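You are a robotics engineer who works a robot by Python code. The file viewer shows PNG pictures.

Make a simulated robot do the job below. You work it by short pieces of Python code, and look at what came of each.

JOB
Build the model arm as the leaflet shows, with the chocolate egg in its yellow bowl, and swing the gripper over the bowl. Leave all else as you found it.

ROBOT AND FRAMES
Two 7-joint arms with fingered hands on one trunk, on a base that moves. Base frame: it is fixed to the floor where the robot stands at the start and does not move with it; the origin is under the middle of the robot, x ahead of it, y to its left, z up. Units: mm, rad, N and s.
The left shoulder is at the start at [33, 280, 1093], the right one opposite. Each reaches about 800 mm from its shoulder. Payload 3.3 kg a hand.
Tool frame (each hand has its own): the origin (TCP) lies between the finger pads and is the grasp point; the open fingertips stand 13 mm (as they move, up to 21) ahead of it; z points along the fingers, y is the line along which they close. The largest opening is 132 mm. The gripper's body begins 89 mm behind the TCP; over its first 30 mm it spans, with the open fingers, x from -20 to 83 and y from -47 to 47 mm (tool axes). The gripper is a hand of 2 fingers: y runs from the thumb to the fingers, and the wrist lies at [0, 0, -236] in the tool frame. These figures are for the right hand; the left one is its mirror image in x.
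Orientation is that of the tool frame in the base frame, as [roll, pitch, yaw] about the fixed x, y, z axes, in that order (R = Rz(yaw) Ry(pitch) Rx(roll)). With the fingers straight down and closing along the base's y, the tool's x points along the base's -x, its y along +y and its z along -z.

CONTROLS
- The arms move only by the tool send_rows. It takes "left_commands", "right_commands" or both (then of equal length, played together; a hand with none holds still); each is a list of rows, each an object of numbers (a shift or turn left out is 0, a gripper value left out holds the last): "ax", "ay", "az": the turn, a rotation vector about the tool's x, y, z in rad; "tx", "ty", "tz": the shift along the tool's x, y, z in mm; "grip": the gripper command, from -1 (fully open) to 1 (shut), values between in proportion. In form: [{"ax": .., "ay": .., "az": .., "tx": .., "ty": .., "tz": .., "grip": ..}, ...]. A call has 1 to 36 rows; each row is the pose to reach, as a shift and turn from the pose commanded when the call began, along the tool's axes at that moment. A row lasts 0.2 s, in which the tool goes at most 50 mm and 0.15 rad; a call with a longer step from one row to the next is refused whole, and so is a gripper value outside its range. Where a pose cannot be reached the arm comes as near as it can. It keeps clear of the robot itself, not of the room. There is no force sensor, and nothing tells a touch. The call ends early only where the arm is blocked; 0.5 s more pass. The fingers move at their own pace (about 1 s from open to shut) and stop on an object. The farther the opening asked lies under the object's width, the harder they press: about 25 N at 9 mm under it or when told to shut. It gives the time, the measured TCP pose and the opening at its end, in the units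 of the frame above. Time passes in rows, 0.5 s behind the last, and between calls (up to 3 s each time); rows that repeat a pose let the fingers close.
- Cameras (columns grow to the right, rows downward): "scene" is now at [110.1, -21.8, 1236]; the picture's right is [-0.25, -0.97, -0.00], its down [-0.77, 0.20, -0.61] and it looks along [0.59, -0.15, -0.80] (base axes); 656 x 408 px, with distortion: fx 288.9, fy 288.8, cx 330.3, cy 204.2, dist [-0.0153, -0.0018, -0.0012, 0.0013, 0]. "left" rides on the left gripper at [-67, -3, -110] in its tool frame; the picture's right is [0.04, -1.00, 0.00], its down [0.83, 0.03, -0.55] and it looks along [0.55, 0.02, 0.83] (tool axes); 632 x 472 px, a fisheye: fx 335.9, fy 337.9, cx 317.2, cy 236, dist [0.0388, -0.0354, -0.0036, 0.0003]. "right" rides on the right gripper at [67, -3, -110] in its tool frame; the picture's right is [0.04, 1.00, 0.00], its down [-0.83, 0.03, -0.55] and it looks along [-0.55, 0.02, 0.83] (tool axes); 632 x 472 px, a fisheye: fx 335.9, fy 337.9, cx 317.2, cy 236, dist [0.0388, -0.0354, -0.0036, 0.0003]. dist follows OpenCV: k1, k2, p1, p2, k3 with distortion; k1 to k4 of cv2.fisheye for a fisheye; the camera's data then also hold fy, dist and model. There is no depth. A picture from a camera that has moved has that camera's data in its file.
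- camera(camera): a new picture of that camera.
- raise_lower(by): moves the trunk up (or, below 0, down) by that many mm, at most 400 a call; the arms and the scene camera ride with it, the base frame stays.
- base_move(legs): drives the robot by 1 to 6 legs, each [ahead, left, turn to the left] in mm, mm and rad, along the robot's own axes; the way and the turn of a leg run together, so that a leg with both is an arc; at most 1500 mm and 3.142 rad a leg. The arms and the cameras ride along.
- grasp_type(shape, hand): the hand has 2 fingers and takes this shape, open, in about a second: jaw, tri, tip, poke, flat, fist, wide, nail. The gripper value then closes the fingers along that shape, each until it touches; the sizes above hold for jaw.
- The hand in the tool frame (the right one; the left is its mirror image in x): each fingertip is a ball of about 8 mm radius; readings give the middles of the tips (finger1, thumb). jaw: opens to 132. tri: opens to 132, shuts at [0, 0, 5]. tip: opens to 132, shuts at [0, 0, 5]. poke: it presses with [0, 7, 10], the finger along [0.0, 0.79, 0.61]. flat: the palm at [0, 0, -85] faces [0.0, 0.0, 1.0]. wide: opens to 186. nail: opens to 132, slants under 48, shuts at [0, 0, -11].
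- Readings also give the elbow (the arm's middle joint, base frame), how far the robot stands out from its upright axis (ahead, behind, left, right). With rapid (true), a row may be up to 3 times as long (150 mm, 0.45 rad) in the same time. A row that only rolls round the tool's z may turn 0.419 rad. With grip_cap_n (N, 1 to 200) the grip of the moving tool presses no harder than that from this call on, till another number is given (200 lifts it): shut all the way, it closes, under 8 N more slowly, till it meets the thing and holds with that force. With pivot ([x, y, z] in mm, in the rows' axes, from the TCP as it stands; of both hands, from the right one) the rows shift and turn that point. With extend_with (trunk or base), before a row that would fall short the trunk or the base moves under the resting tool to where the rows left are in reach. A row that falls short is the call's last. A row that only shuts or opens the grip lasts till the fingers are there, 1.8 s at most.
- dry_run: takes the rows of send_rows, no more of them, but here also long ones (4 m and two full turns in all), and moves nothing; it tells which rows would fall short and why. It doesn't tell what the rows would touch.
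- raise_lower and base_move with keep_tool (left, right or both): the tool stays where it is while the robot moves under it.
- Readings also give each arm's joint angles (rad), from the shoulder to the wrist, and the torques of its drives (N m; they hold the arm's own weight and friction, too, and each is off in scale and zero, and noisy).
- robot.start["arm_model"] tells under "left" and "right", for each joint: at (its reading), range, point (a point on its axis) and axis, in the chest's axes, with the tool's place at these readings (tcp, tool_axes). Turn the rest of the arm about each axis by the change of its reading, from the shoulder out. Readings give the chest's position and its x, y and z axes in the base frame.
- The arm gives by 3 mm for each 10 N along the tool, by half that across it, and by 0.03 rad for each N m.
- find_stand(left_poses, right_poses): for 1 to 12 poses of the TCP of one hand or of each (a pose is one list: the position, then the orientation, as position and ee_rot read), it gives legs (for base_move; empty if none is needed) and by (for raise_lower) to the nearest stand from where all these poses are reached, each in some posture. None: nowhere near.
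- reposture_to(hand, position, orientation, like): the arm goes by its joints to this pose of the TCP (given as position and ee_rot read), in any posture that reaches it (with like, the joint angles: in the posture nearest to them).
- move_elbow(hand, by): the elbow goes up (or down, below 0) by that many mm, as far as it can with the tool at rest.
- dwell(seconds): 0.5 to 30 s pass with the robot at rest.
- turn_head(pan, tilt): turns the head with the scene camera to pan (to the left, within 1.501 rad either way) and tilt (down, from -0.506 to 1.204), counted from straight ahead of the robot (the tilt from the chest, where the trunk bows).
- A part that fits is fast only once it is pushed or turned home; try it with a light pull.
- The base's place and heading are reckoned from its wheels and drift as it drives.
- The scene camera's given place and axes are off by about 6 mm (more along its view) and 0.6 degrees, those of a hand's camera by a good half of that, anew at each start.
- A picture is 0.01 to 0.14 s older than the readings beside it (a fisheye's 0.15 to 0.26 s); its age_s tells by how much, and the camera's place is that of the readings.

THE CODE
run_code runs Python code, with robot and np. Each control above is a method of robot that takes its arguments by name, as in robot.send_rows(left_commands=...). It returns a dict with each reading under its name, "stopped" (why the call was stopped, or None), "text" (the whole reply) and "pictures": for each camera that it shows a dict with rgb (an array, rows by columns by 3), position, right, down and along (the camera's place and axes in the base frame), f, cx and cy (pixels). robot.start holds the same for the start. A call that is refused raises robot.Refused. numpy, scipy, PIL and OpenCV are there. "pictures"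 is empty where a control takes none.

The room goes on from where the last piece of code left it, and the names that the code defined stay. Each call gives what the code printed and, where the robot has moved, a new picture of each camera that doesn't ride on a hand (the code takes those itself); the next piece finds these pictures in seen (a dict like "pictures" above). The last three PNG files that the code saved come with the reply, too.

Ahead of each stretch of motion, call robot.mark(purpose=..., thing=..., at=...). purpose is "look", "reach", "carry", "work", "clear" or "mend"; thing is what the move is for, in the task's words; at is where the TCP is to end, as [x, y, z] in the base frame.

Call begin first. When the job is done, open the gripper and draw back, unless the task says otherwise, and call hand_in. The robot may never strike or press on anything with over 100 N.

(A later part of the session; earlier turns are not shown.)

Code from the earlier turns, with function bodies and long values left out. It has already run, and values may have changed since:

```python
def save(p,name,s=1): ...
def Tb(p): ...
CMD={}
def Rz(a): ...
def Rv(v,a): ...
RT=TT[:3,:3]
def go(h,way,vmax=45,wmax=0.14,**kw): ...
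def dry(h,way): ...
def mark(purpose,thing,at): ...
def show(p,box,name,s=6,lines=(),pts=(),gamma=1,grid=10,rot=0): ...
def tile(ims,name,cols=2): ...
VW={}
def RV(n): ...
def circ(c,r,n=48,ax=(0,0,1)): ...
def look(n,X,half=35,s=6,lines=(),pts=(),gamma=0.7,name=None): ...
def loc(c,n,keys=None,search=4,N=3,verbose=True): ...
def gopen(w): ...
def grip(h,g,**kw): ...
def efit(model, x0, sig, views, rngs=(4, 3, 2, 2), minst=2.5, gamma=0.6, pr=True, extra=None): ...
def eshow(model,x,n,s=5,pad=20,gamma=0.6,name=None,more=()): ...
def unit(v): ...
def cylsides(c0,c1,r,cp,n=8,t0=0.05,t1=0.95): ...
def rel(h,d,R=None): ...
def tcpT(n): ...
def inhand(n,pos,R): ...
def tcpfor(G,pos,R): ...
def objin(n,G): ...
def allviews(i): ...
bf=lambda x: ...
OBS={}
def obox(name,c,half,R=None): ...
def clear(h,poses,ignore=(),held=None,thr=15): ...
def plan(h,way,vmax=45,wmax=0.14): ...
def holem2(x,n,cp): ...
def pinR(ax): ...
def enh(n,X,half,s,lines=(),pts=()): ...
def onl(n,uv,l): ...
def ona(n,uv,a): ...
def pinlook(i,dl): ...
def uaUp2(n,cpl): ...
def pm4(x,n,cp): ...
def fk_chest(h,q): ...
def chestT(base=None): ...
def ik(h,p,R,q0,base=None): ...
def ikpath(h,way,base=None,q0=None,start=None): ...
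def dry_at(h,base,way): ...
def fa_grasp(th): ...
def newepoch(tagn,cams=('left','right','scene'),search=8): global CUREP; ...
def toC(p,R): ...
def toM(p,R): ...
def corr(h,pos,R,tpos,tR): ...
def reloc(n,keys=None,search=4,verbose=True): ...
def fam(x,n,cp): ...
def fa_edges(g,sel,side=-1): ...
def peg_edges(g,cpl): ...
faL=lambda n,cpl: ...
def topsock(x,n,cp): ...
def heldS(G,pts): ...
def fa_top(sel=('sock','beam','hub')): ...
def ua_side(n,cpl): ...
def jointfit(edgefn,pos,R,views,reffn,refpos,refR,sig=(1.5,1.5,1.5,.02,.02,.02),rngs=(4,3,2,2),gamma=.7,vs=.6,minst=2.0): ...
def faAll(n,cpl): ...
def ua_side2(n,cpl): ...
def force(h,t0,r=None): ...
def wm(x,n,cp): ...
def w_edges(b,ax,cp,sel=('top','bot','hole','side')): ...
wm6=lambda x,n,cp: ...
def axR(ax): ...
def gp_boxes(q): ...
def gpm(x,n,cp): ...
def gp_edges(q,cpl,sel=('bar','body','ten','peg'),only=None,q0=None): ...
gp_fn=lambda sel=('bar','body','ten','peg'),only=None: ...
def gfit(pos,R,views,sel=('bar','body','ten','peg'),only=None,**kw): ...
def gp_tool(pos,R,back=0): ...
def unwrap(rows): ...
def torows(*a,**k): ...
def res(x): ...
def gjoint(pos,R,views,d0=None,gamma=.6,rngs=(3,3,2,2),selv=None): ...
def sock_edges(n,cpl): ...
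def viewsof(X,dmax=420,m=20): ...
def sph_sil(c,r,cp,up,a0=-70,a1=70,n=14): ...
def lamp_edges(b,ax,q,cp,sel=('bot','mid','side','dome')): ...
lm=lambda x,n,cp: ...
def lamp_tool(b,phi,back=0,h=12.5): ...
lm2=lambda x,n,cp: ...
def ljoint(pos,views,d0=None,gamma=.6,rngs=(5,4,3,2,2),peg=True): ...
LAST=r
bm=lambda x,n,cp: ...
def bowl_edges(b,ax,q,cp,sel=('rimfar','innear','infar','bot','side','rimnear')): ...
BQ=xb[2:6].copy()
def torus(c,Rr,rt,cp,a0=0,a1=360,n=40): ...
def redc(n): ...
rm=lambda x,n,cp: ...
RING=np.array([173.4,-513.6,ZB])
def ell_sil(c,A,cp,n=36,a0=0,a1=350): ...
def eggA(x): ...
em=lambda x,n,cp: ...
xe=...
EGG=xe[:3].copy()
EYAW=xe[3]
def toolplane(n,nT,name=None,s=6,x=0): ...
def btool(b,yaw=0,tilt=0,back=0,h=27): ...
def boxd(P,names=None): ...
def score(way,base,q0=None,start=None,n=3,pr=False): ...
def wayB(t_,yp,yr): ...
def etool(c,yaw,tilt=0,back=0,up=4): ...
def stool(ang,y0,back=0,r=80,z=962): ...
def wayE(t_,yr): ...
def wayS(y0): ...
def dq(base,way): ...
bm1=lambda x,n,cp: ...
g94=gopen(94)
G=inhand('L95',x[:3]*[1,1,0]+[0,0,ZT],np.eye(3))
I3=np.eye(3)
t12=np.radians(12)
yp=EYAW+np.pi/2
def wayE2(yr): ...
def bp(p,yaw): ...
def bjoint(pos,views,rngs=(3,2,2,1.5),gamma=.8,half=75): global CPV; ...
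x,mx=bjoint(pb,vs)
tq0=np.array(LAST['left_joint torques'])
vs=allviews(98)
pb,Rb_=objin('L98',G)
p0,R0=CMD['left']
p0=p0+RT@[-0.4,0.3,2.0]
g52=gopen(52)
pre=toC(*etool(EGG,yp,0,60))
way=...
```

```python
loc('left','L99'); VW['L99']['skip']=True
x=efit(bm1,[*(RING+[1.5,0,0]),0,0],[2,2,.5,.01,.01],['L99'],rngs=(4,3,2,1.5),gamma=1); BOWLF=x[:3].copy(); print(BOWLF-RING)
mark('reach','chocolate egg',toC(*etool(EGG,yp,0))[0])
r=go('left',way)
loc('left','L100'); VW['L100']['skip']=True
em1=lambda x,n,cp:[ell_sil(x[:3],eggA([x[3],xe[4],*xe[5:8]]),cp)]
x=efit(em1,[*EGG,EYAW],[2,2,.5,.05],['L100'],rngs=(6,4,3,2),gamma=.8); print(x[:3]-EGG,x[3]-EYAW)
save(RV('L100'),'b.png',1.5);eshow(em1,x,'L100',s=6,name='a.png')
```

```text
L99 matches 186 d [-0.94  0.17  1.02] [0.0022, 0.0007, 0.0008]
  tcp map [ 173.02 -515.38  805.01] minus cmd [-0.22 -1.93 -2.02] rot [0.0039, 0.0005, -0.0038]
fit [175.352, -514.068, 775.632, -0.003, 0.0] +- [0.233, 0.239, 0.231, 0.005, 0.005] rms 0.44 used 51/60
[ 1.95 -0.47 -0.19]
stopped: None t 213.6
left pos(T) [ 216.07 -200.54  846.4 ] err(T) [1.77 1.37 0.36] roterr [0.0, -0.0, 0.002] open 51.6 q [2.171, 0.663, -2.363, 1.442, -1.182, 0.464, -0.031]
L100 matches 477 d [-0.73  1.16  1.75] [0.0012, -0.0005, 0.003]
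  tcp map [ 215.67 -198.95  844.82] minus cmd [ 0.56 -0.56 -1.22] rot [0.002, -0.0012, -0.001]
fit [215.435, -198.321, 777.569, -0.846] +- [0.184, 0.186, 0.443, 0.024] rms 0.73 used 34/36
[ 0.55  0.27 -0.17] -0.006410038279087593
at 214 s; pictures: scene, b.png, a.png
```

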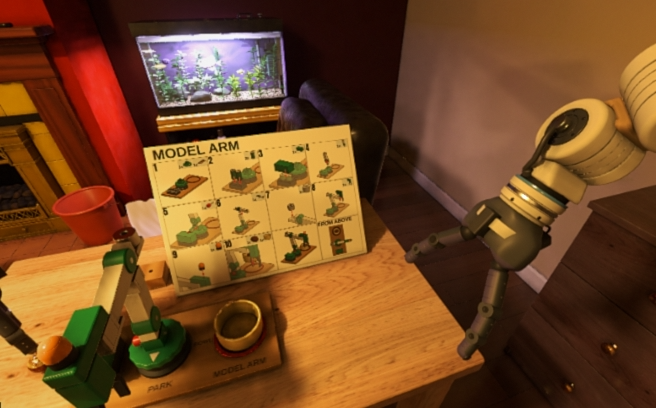

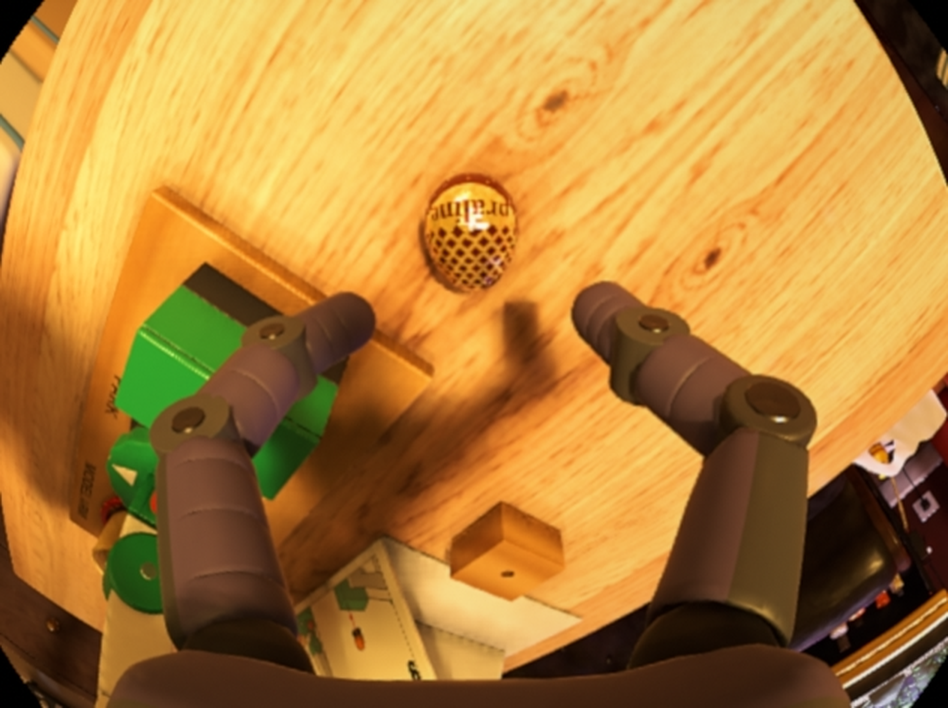

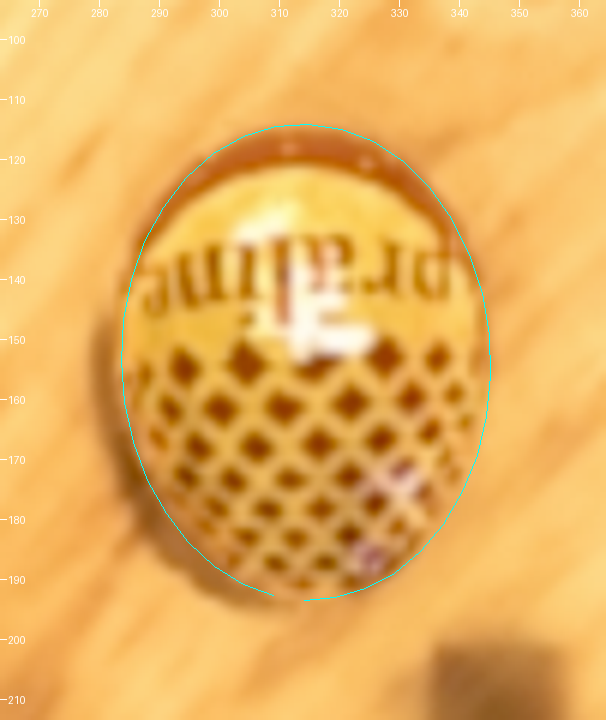

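```python
EGG=np.array([215.3,-198.4,778.0]); fat=Rz(yp)@[0,1,0]
pc,Rc1=toC(*etool(EGG+1.2*fat,yp,0,0,3)); pc=pc+RT@[-0.3,0.3,0.8]; g48=gopen(48)
r=go('left',[(pc-Rc1[:,2]*14,Rc1,g48,26),(pc,Rc1,g48,8)])
loc('left','L101'); VW['L101']['skip']=True
x=efit(em1,[*EGG,EYAW],[2,2,.5,.05],['L101'],rngs=(6,4,3,2),gamma=.8)
T_=tcpT('L101'); d_=Tb(T_[:3,3]+T_[:3,:3]@[0,0,4.3])-x[:3]; print('tip mid rel egg',d_,'along fat',d_@fat)
eshow(em1,x,'L101',s=4,pad=50,name='a.png')
```

```text
stopped: None t 214.9
left pos(T) [ 214.62 -200.61  784.5 ] err(T) [ 0.99 -0.09 -1.6 ] roterr [0.0, -0.0, 0.002] open 48.3 q [1.972, 0.707, -2.248, 1.412, -1.161, 0.319, -0.052]
L101 matches 238 d [-1.21  1.84  0.62] [0.0017, -0.0002, 0.002]
  tcp map [ 214.33 -198.73  785.53] minus cmd [-0.1  -1.72 -0.57] rot [0.0016, 0.0017, -0.0015]
fit [215.532, -198.102, 777.544, -0.853] +- [0.173, 0.175, 0.346, 0.019] rms 0.80 used 34/36
tip mid rel egg [-1.21 -0.62  3.69] along fat 0.348663086672341
at 215 s; pictures: scene, a.png
```

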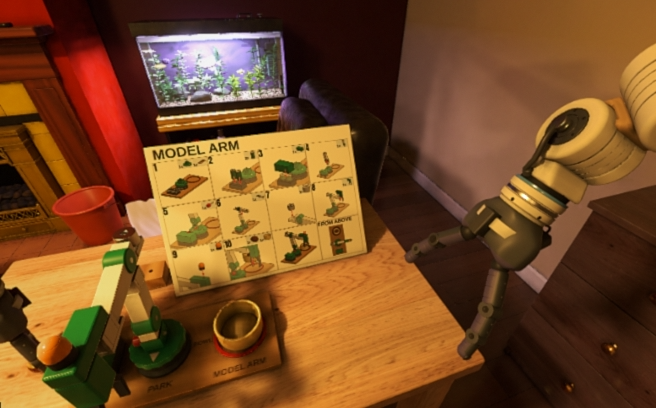

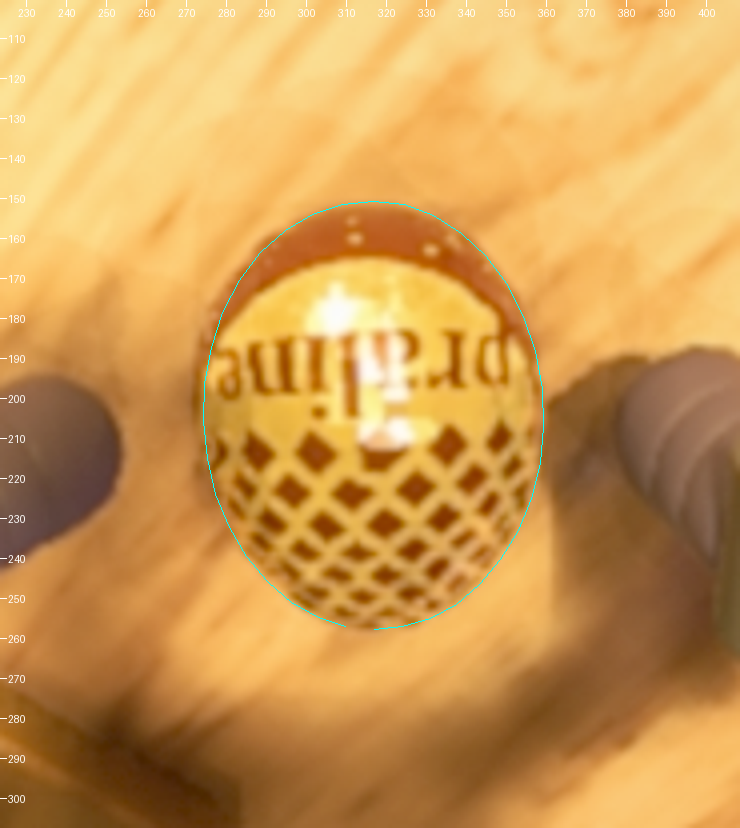

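```python
r=go('left',[rel('left',fat*0.8+[0.5,0.4,-0.5])+(gopen(42),10)])
r=grip('left',1,grip_cap_n=6)
print(LAST['left_fingertips'])
loc('left','L102'); VW['L102']['skip']=True
x=efit(em1,[*EGG,EYAW],[2,2,.5,.05],['L102'],rngs=(6,4,3,2),gamma=.8); print(x[:3]-EGG)
eshow(em1,x,'L102',s=4,pad=50,name='a.png')
```

```text
stopped: None t 215.6
left pos(T) [ 213.52 -198.71  785.2 ] err(T) [-0.07  0.81 -0.4 ] roterr [0.0, -0.0, 0.002] open 40.2 q [1.974, 0.712, -2.248, 1.415, -1.161, 0.318, -0.052]
stopped: None t 216.5
left pos(T) [ 213.6  -198.83  785.1 ] err(T) [ 0.01  0.69 -0.5 ] roterr [0.0, -0.0, 0.002] open 31.9 q [1.974, 0.712, -2.248, 1.415, -1.161, 0.318, -0.052]
[[0.4, 24.4, 4.9], [0.1, -23.5, 3.6]]
L102 matches 246 d [-0.58  0.96  0.26] [0.0011, -0.0005, 0.0001]
  tcp map [ 214.05 -197.13  784.75] minus cmd [-0.33 -1.12 -0.85] rot [0.0014, -0.0003, -0.0012]
fit [215.155, -198.478, 777.394, -0.835] +- [0.185, 0.195, 0.352, 0.02] rms 0.77 used 31/36
[-0.14 -0.08 -0.61]
at 216 s; pictures: scene, a.png
```

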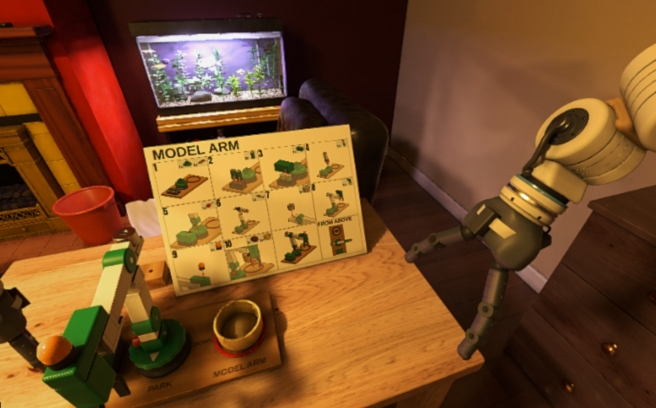

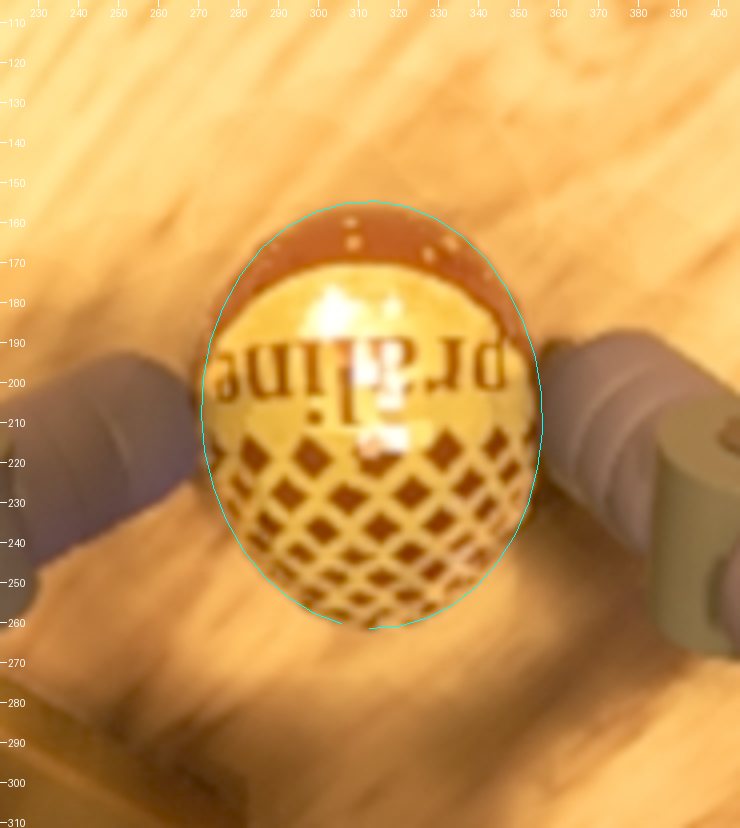

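```python
G=inhand('L102',x[:3],np.eye(3)); OBS.pop('egg',None)
mark('carry','chocolate egg',toC(*tcpfor(G,BOWLF+[0,0,31],I3))[0])
q_=rel('left',[0,0,22])
r=go('left',[q_+(1,7)])
loc('left','L103'); VW['L103']['skip']=True
pe,_=objin('L103',G)
x=efit(em1,[*pe,EYAW],[2,2,2,.05],['L103'],rngs=(6,4,3,2),gamma=.8); print(x[:3]-pe,LAST['left_fingertips'])
tile([show(RV(n),(230,120,400,300),None,4.5,gamma=.8) for n in('L102','L103')],'a.png')
```

```text
stopped: None t 217.6
left pos(T) [ 214.3  -198.89  807.2 ] err(T) [ 0.71  0.63 -0.4 ] roterr [-0.0, -0.003, 0.002] open 31.4 q [2.025, 0.716, -2.238, 1.428, -1.208, 0.342, -0.058]
L103 matches 230 d [-1.77 -0.17  4.93] [0.0017, 0.0021, 0.0018]
  tcp map [ 213.71 -197.93  802.84] minus cmd [-0.67 -1.92 -4.76] rot [0.0013, -0.0027, -0.0009]
fit [215.744, -199.767, 794.519, -0.875] +- [0.197, 0.221, 0.488, 0.02] rms 0.72 used 30/36
[ 0.91 -0.49 -0.96] [[0.4, 24.4, 4.9], [0.1, -23.5, 3.6]]
at 218 s; pictures: scene, a.png
```

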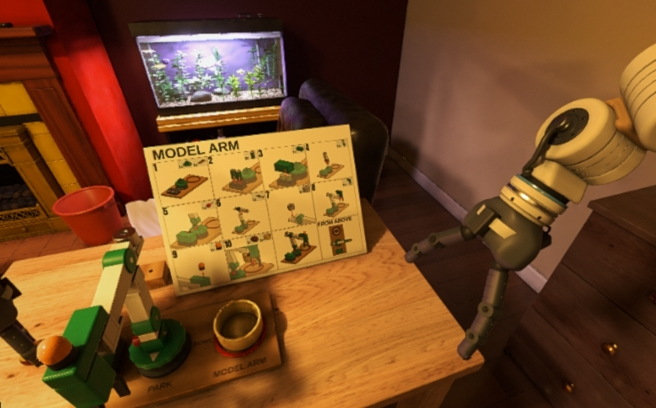

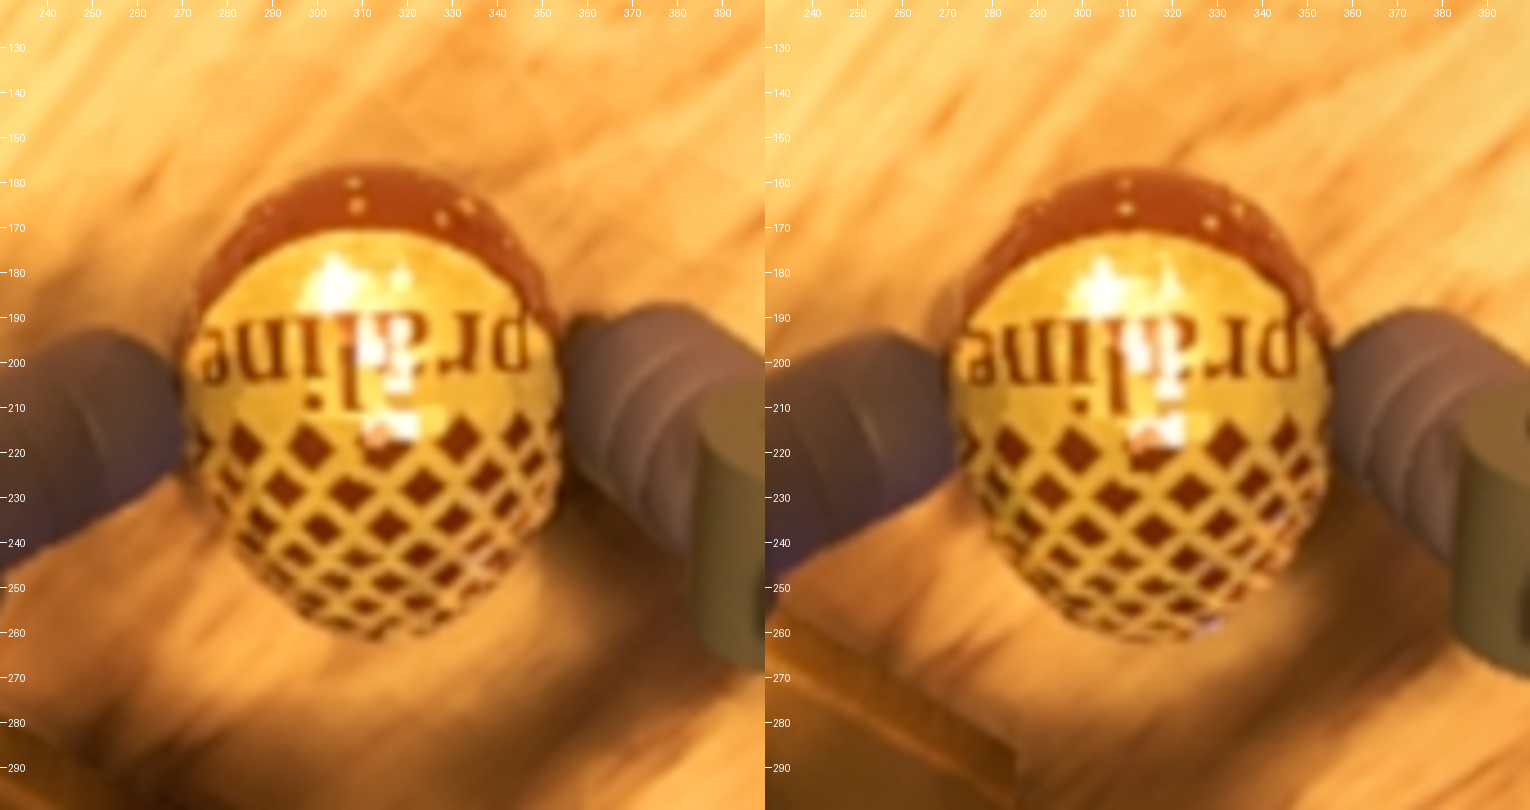

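```python
HE=heldS(G,[(0,0,0,18),(*(8*fat),16),(*(-8*fat),16)])
def ep(c,tilt=0): 
    Rr=Rv(Rz(yp)@[1,0,0],-tilt); return toC(*tcpfor(G,np.array(c,float),Rr))
print((RT.T@ep([0,0,0],t12)[1])[:,2],(RT.T@etool(EGG,yp,t12)[1])[:,2])
way=[ep([213,-203,830])+(1,18),ep([203,-235,960],np.radians(6))+(1,36),ep([188,-300,1018],np.radians(10))+(1,34),ep([175,-390,1028],t12)+(1,34),ep([170,-475,1020],t12)+(1,32),ep([172,-512,975],np.radians(9))+(1,30),ep(BOWLF+[0,-3,110],np.radians(2))+(1,32),ep(BOWLF+[0,0,56])+(1,18)]
ps=plan('left',way); print(len(ps)); clear('left',ps,held=(32,HE),thr=35); d=dry('left',way)
```

```text
[ 0.14 -0.15 -0.98] [ 0.14 -0.15 -0.98]
24
rows 24 {'fore': (30.6, 22, 'camera'), 'fhub': (22.4, 10, 'held'), 'fsock': (32.5, 22, 'camera'), 'gbar': (33.4, 20, 'camera'), 'bowl': (-0.2, 23, 'held')}
every row is in reach
left fingertips at the last pose, as now bent (base frame): [[565.0, -751.0, 833.0], [592.0, -712.0, 834.0]]
at 218 s; pictures: scene
```

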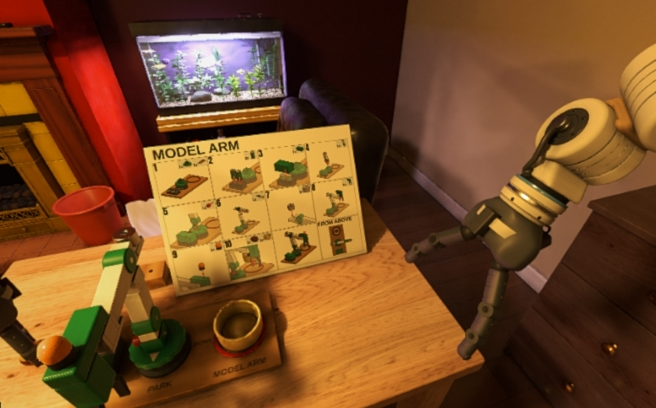

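```python
r=go('left',way)
vs=allviews(104)
pe,_=objin('L104',G); print(pe-BOWLF)
x=efit(bm1,[*BOWLF,0,0],[2,2,1,.01,.01],['L104'],rngs=(4,3,2,1.5),gamma=1); print('bowl seen',x[:3]-BOWLF,'egg rel',pe-x[:3]); BL=x[:3].copy()
T_=tcpT('L104'); print('tcp rel bowl',Tb(T_[:3,3])-BL,'along y',(Tb(T_[:3,3])-BL)@(RT.T@T_[:3,1]))
tile([eshow(bm1,x,'L104',s=3,pad=55),look('Sx104',BOWLF+[0,0,45],half=42,s=10),look('R104',BOWLF+[0,0,45],half=42,s=10)],'a.png')
```

```text
stopped: None t 223.5
left pos(T) [ 173.41 -514.79  838.2 ] err(T) [ 1.18  1.28 -0.79] roterr [-0.002, -0.004, 0.005] open 30.8 q [2.044, -0.073, -2.117, 1.304, -1.11, 0.536, 0.654]
L104 matches 213 d [-1.88  1.15  0.58] [0.0015, 0.0008, 0.0021]
  tcp map [ 173.79 -514.77  837.78] minus cmd [-0.46 -2.05 -1.22] rot [0.0006, -0.0029, 0.0001]
[-0.44 -2.05 54.79]
fit [175.389, -514.107, 776.099, -0.002, 0.001] +- [0.32, 0.351, 0.412, 0.008, 0.008] rms 0.50 used 39/60
bowl seen [ 0.04 -0.04  0.47] egg rel [-0.47 -2.01 54.32]
tcp rel bowl [-1.6  -0.66 61.68] along y 1.40429262099457
at 224 s; pictures: scene, a.png
```

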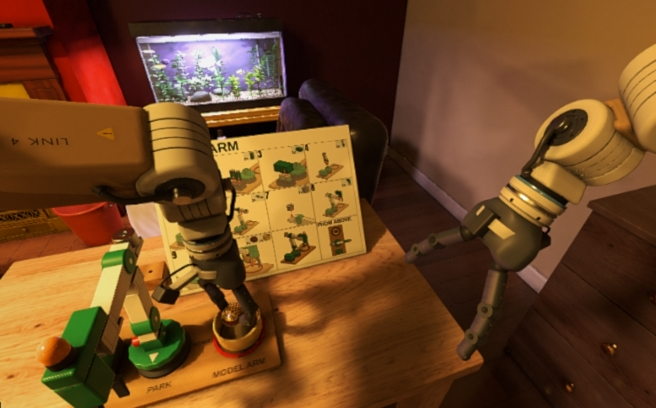

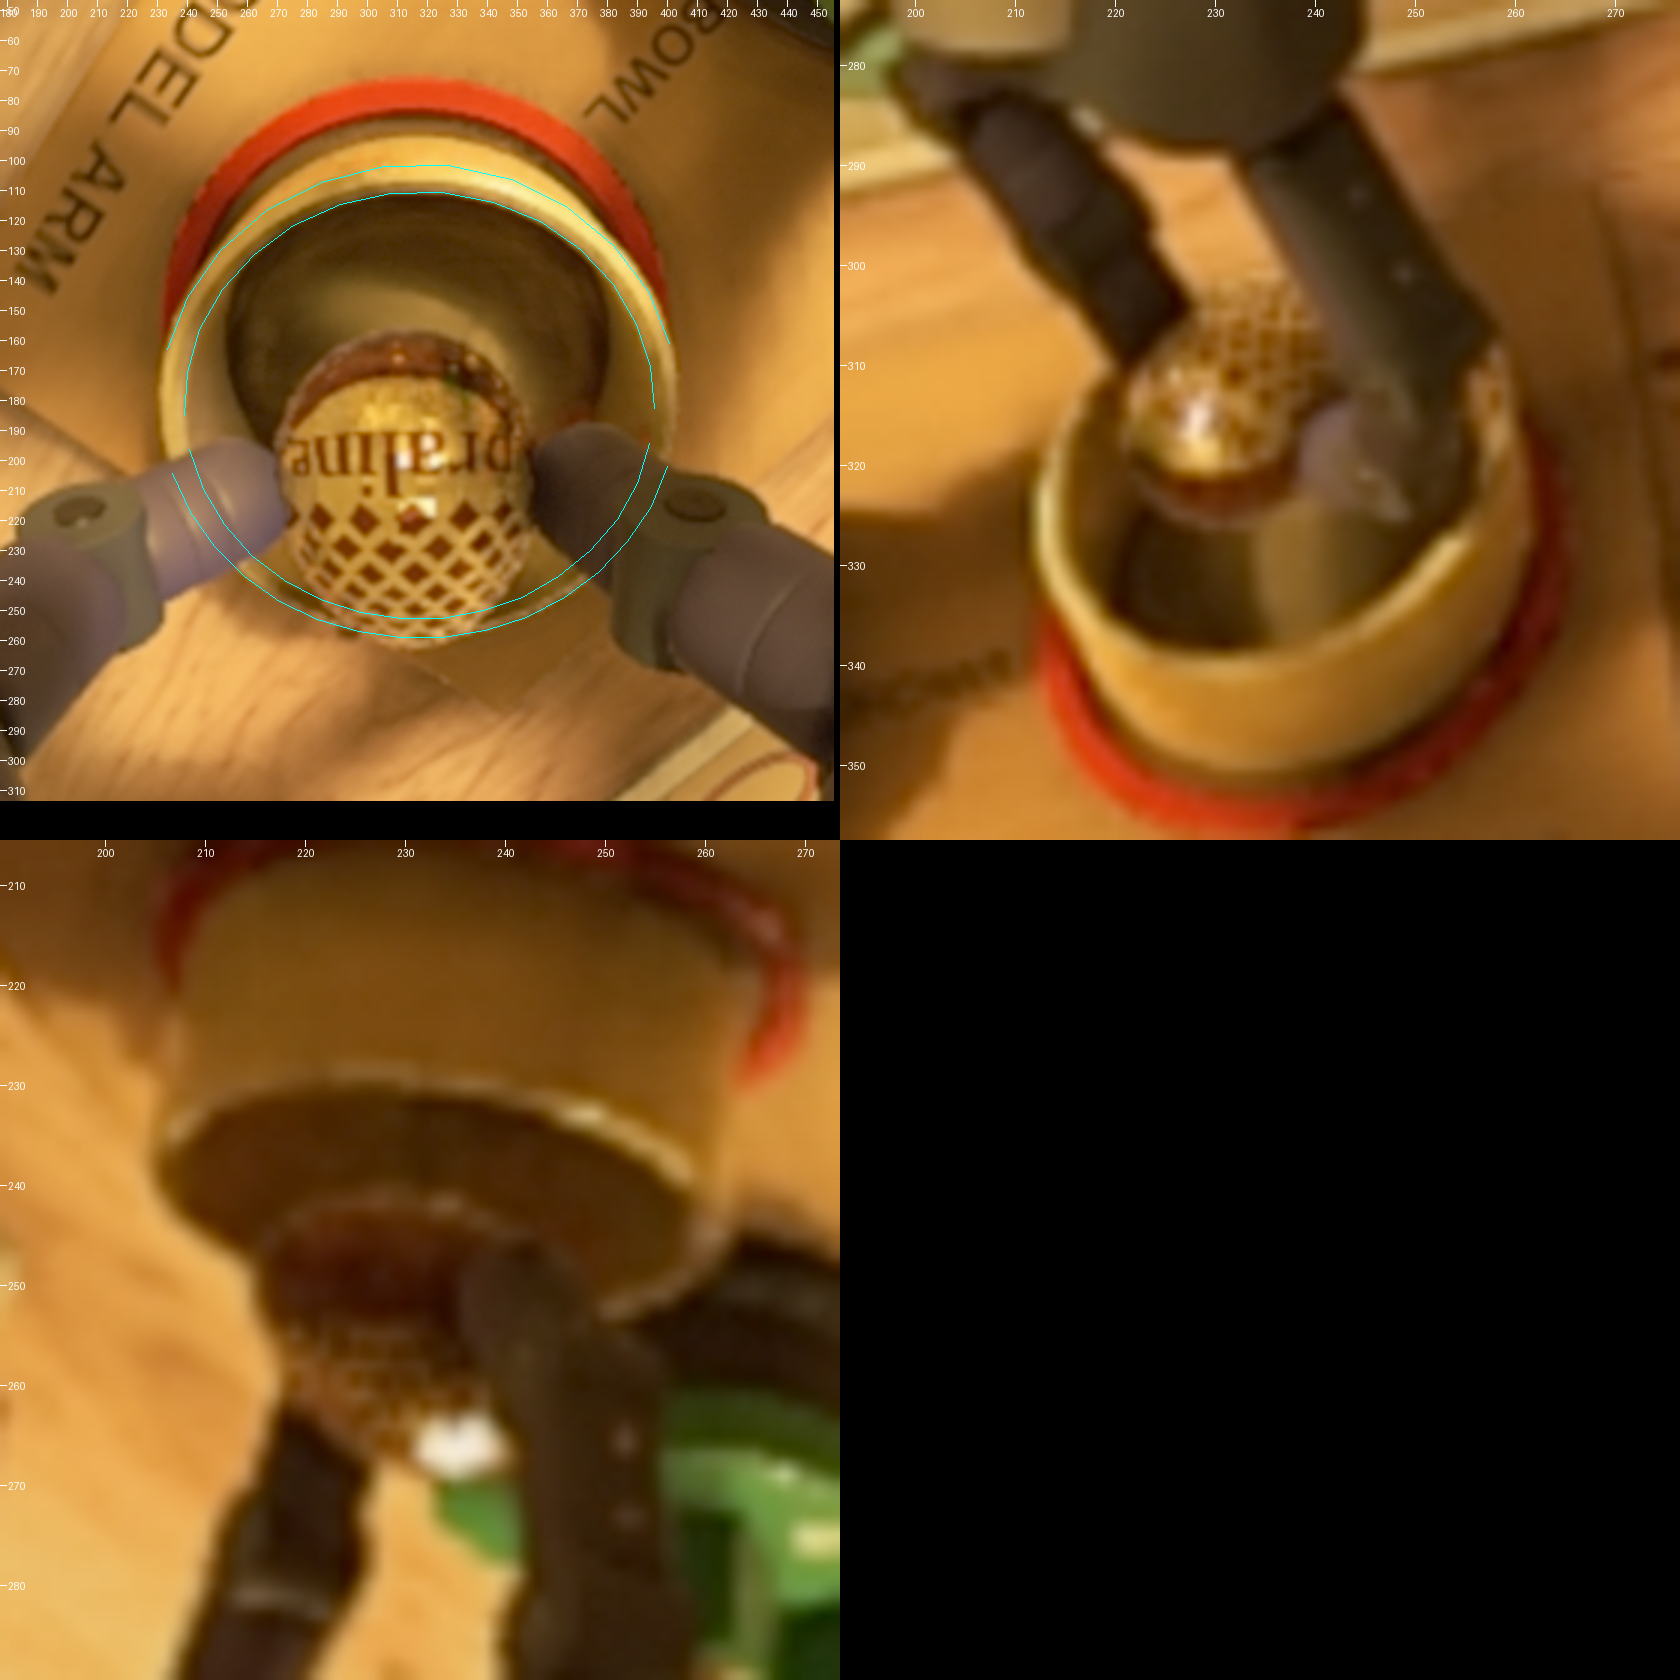

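```python
tq0=np.array(LAST['left_joint torques'])
yT=RT.T@T_[:3,1]; dxy=-1.4*yT
r=go('left',[rel('left',dxy+[0,0,-12])+(1,8),rel('left',dxy+[0,0,-23])+(1,4)])
force('left',tq0)
vs=allviews(105)
T_=tcpT('L105'); print('tcp rel bowl',Tb(T_[:3,3])-BL,'along y',(Tb(T_[:3,3])-BL)@(RT.T@T_[:3,1]),objin('L105',G)[0]-BL)
tile([look('L105',BOWLF+[0,0,35],half=135,s=3.1,gamma=.6),look('Sx105',BOWLF+[0,0,35],half=42,s=10,gamma=.6),look('R105',BOWLF+[0,0,35],half=42,s=10,gamma=.6)],'a.png')
```

```text
stopped: None t 224.8
left pos(T) [ 174.12 -513.93  814.1 ] err(T) [ 0.85  1.21 -1.9 ] roterr [-0.0, -0.002, 0.005] open 30.8 q [1.99, -0.077, -2.135, 1.29, -1.086, 0.492, 0.654]
force applied (a,l,z) [-0.8 -0.   1.6]
L105 matches 118 d [-0.84  2.88 -1.1 ] [0.0014, 0.0011, 0.0016]
  tcp map [ 175.78 -513.09  816.36] minus cmd [ 0.49 -1.31  0.36] rot [0.0004, -0.003, 0.0002]
tcp rel bowl [ 0.39  1.02 40.26] along y -1.1158150291148776 [ 1.51 -0.33 32.9 ]
at 225 s; pictures: scene, a.png
```

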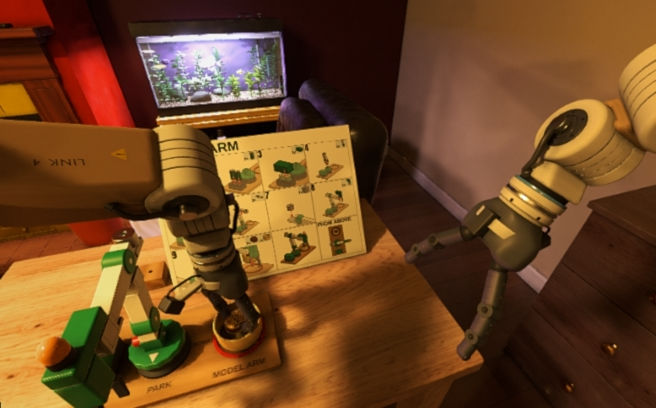

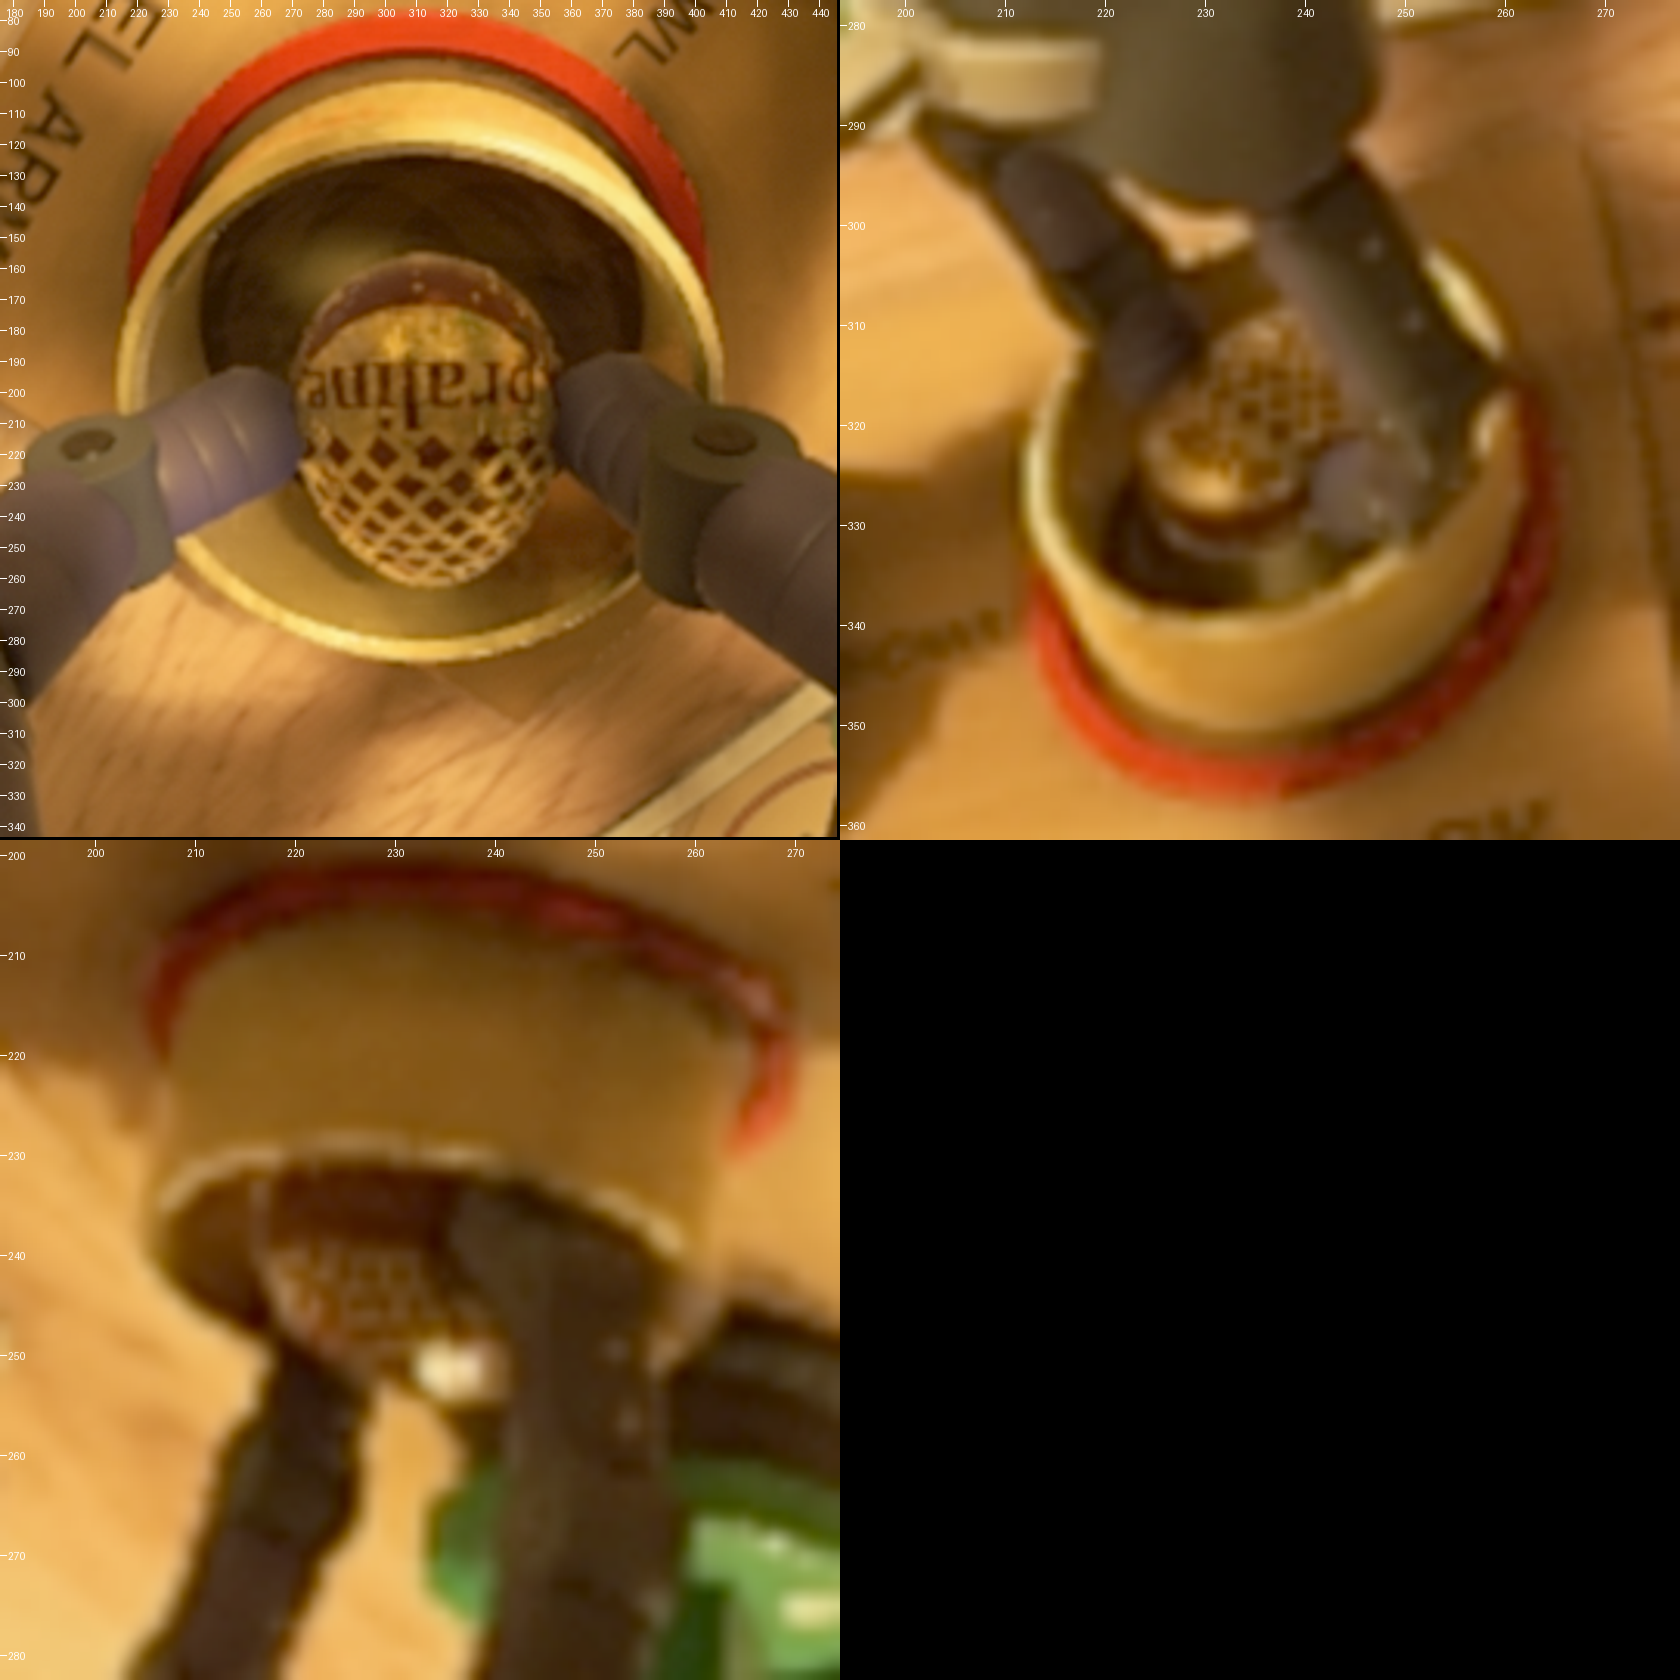

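```python
mark('clear','chocolate egg',rel('left',[0,0,-2])[0])
q_=rel('left',0.6*yT+[0,0,-2]); g37=gopen(36.5)
r=go('left',[q_+(1,4),q_+(g37,4),q_+(g37,4),q_+(g37,4)])
force('left',tq0)
vs=allviews(106)
tile([look('L106',BOWLF+[0,0,35],half=135,s=3.1,gamma=.6),look('Sx106',BOWLF+[0,0,35],half=42,s=10,gamma=.6),look('R106',BOWLF+[0,0,35],half=42,s=10,gamma=.6)],'a.png')
```

```text
stopped: None t 226.7
left pos(T) [ 173.98 -514.51  813.1 ] err(T) [ 1.16  1.03 -0.89] roterr [-0.003, -0.002, 0.005] open 35.6 q [1.988, -0.079, -2.133, 1.292, -1.086, 0.49, 0.656]
force applied (a,l,z) [-0.9 -0.8 -2.4]
L106 matches 168 d [-0.83  0.52  1.3 ] [0.0007, 0.0021, 0.0014]
  tcp map [ 174.36 -513.63  813.47] minus cmd [-0.49 -1.45 -0.52] rot [-0.0009, -0.0021, 0.0002]
at 227 s; pictures: scene, a.png
```

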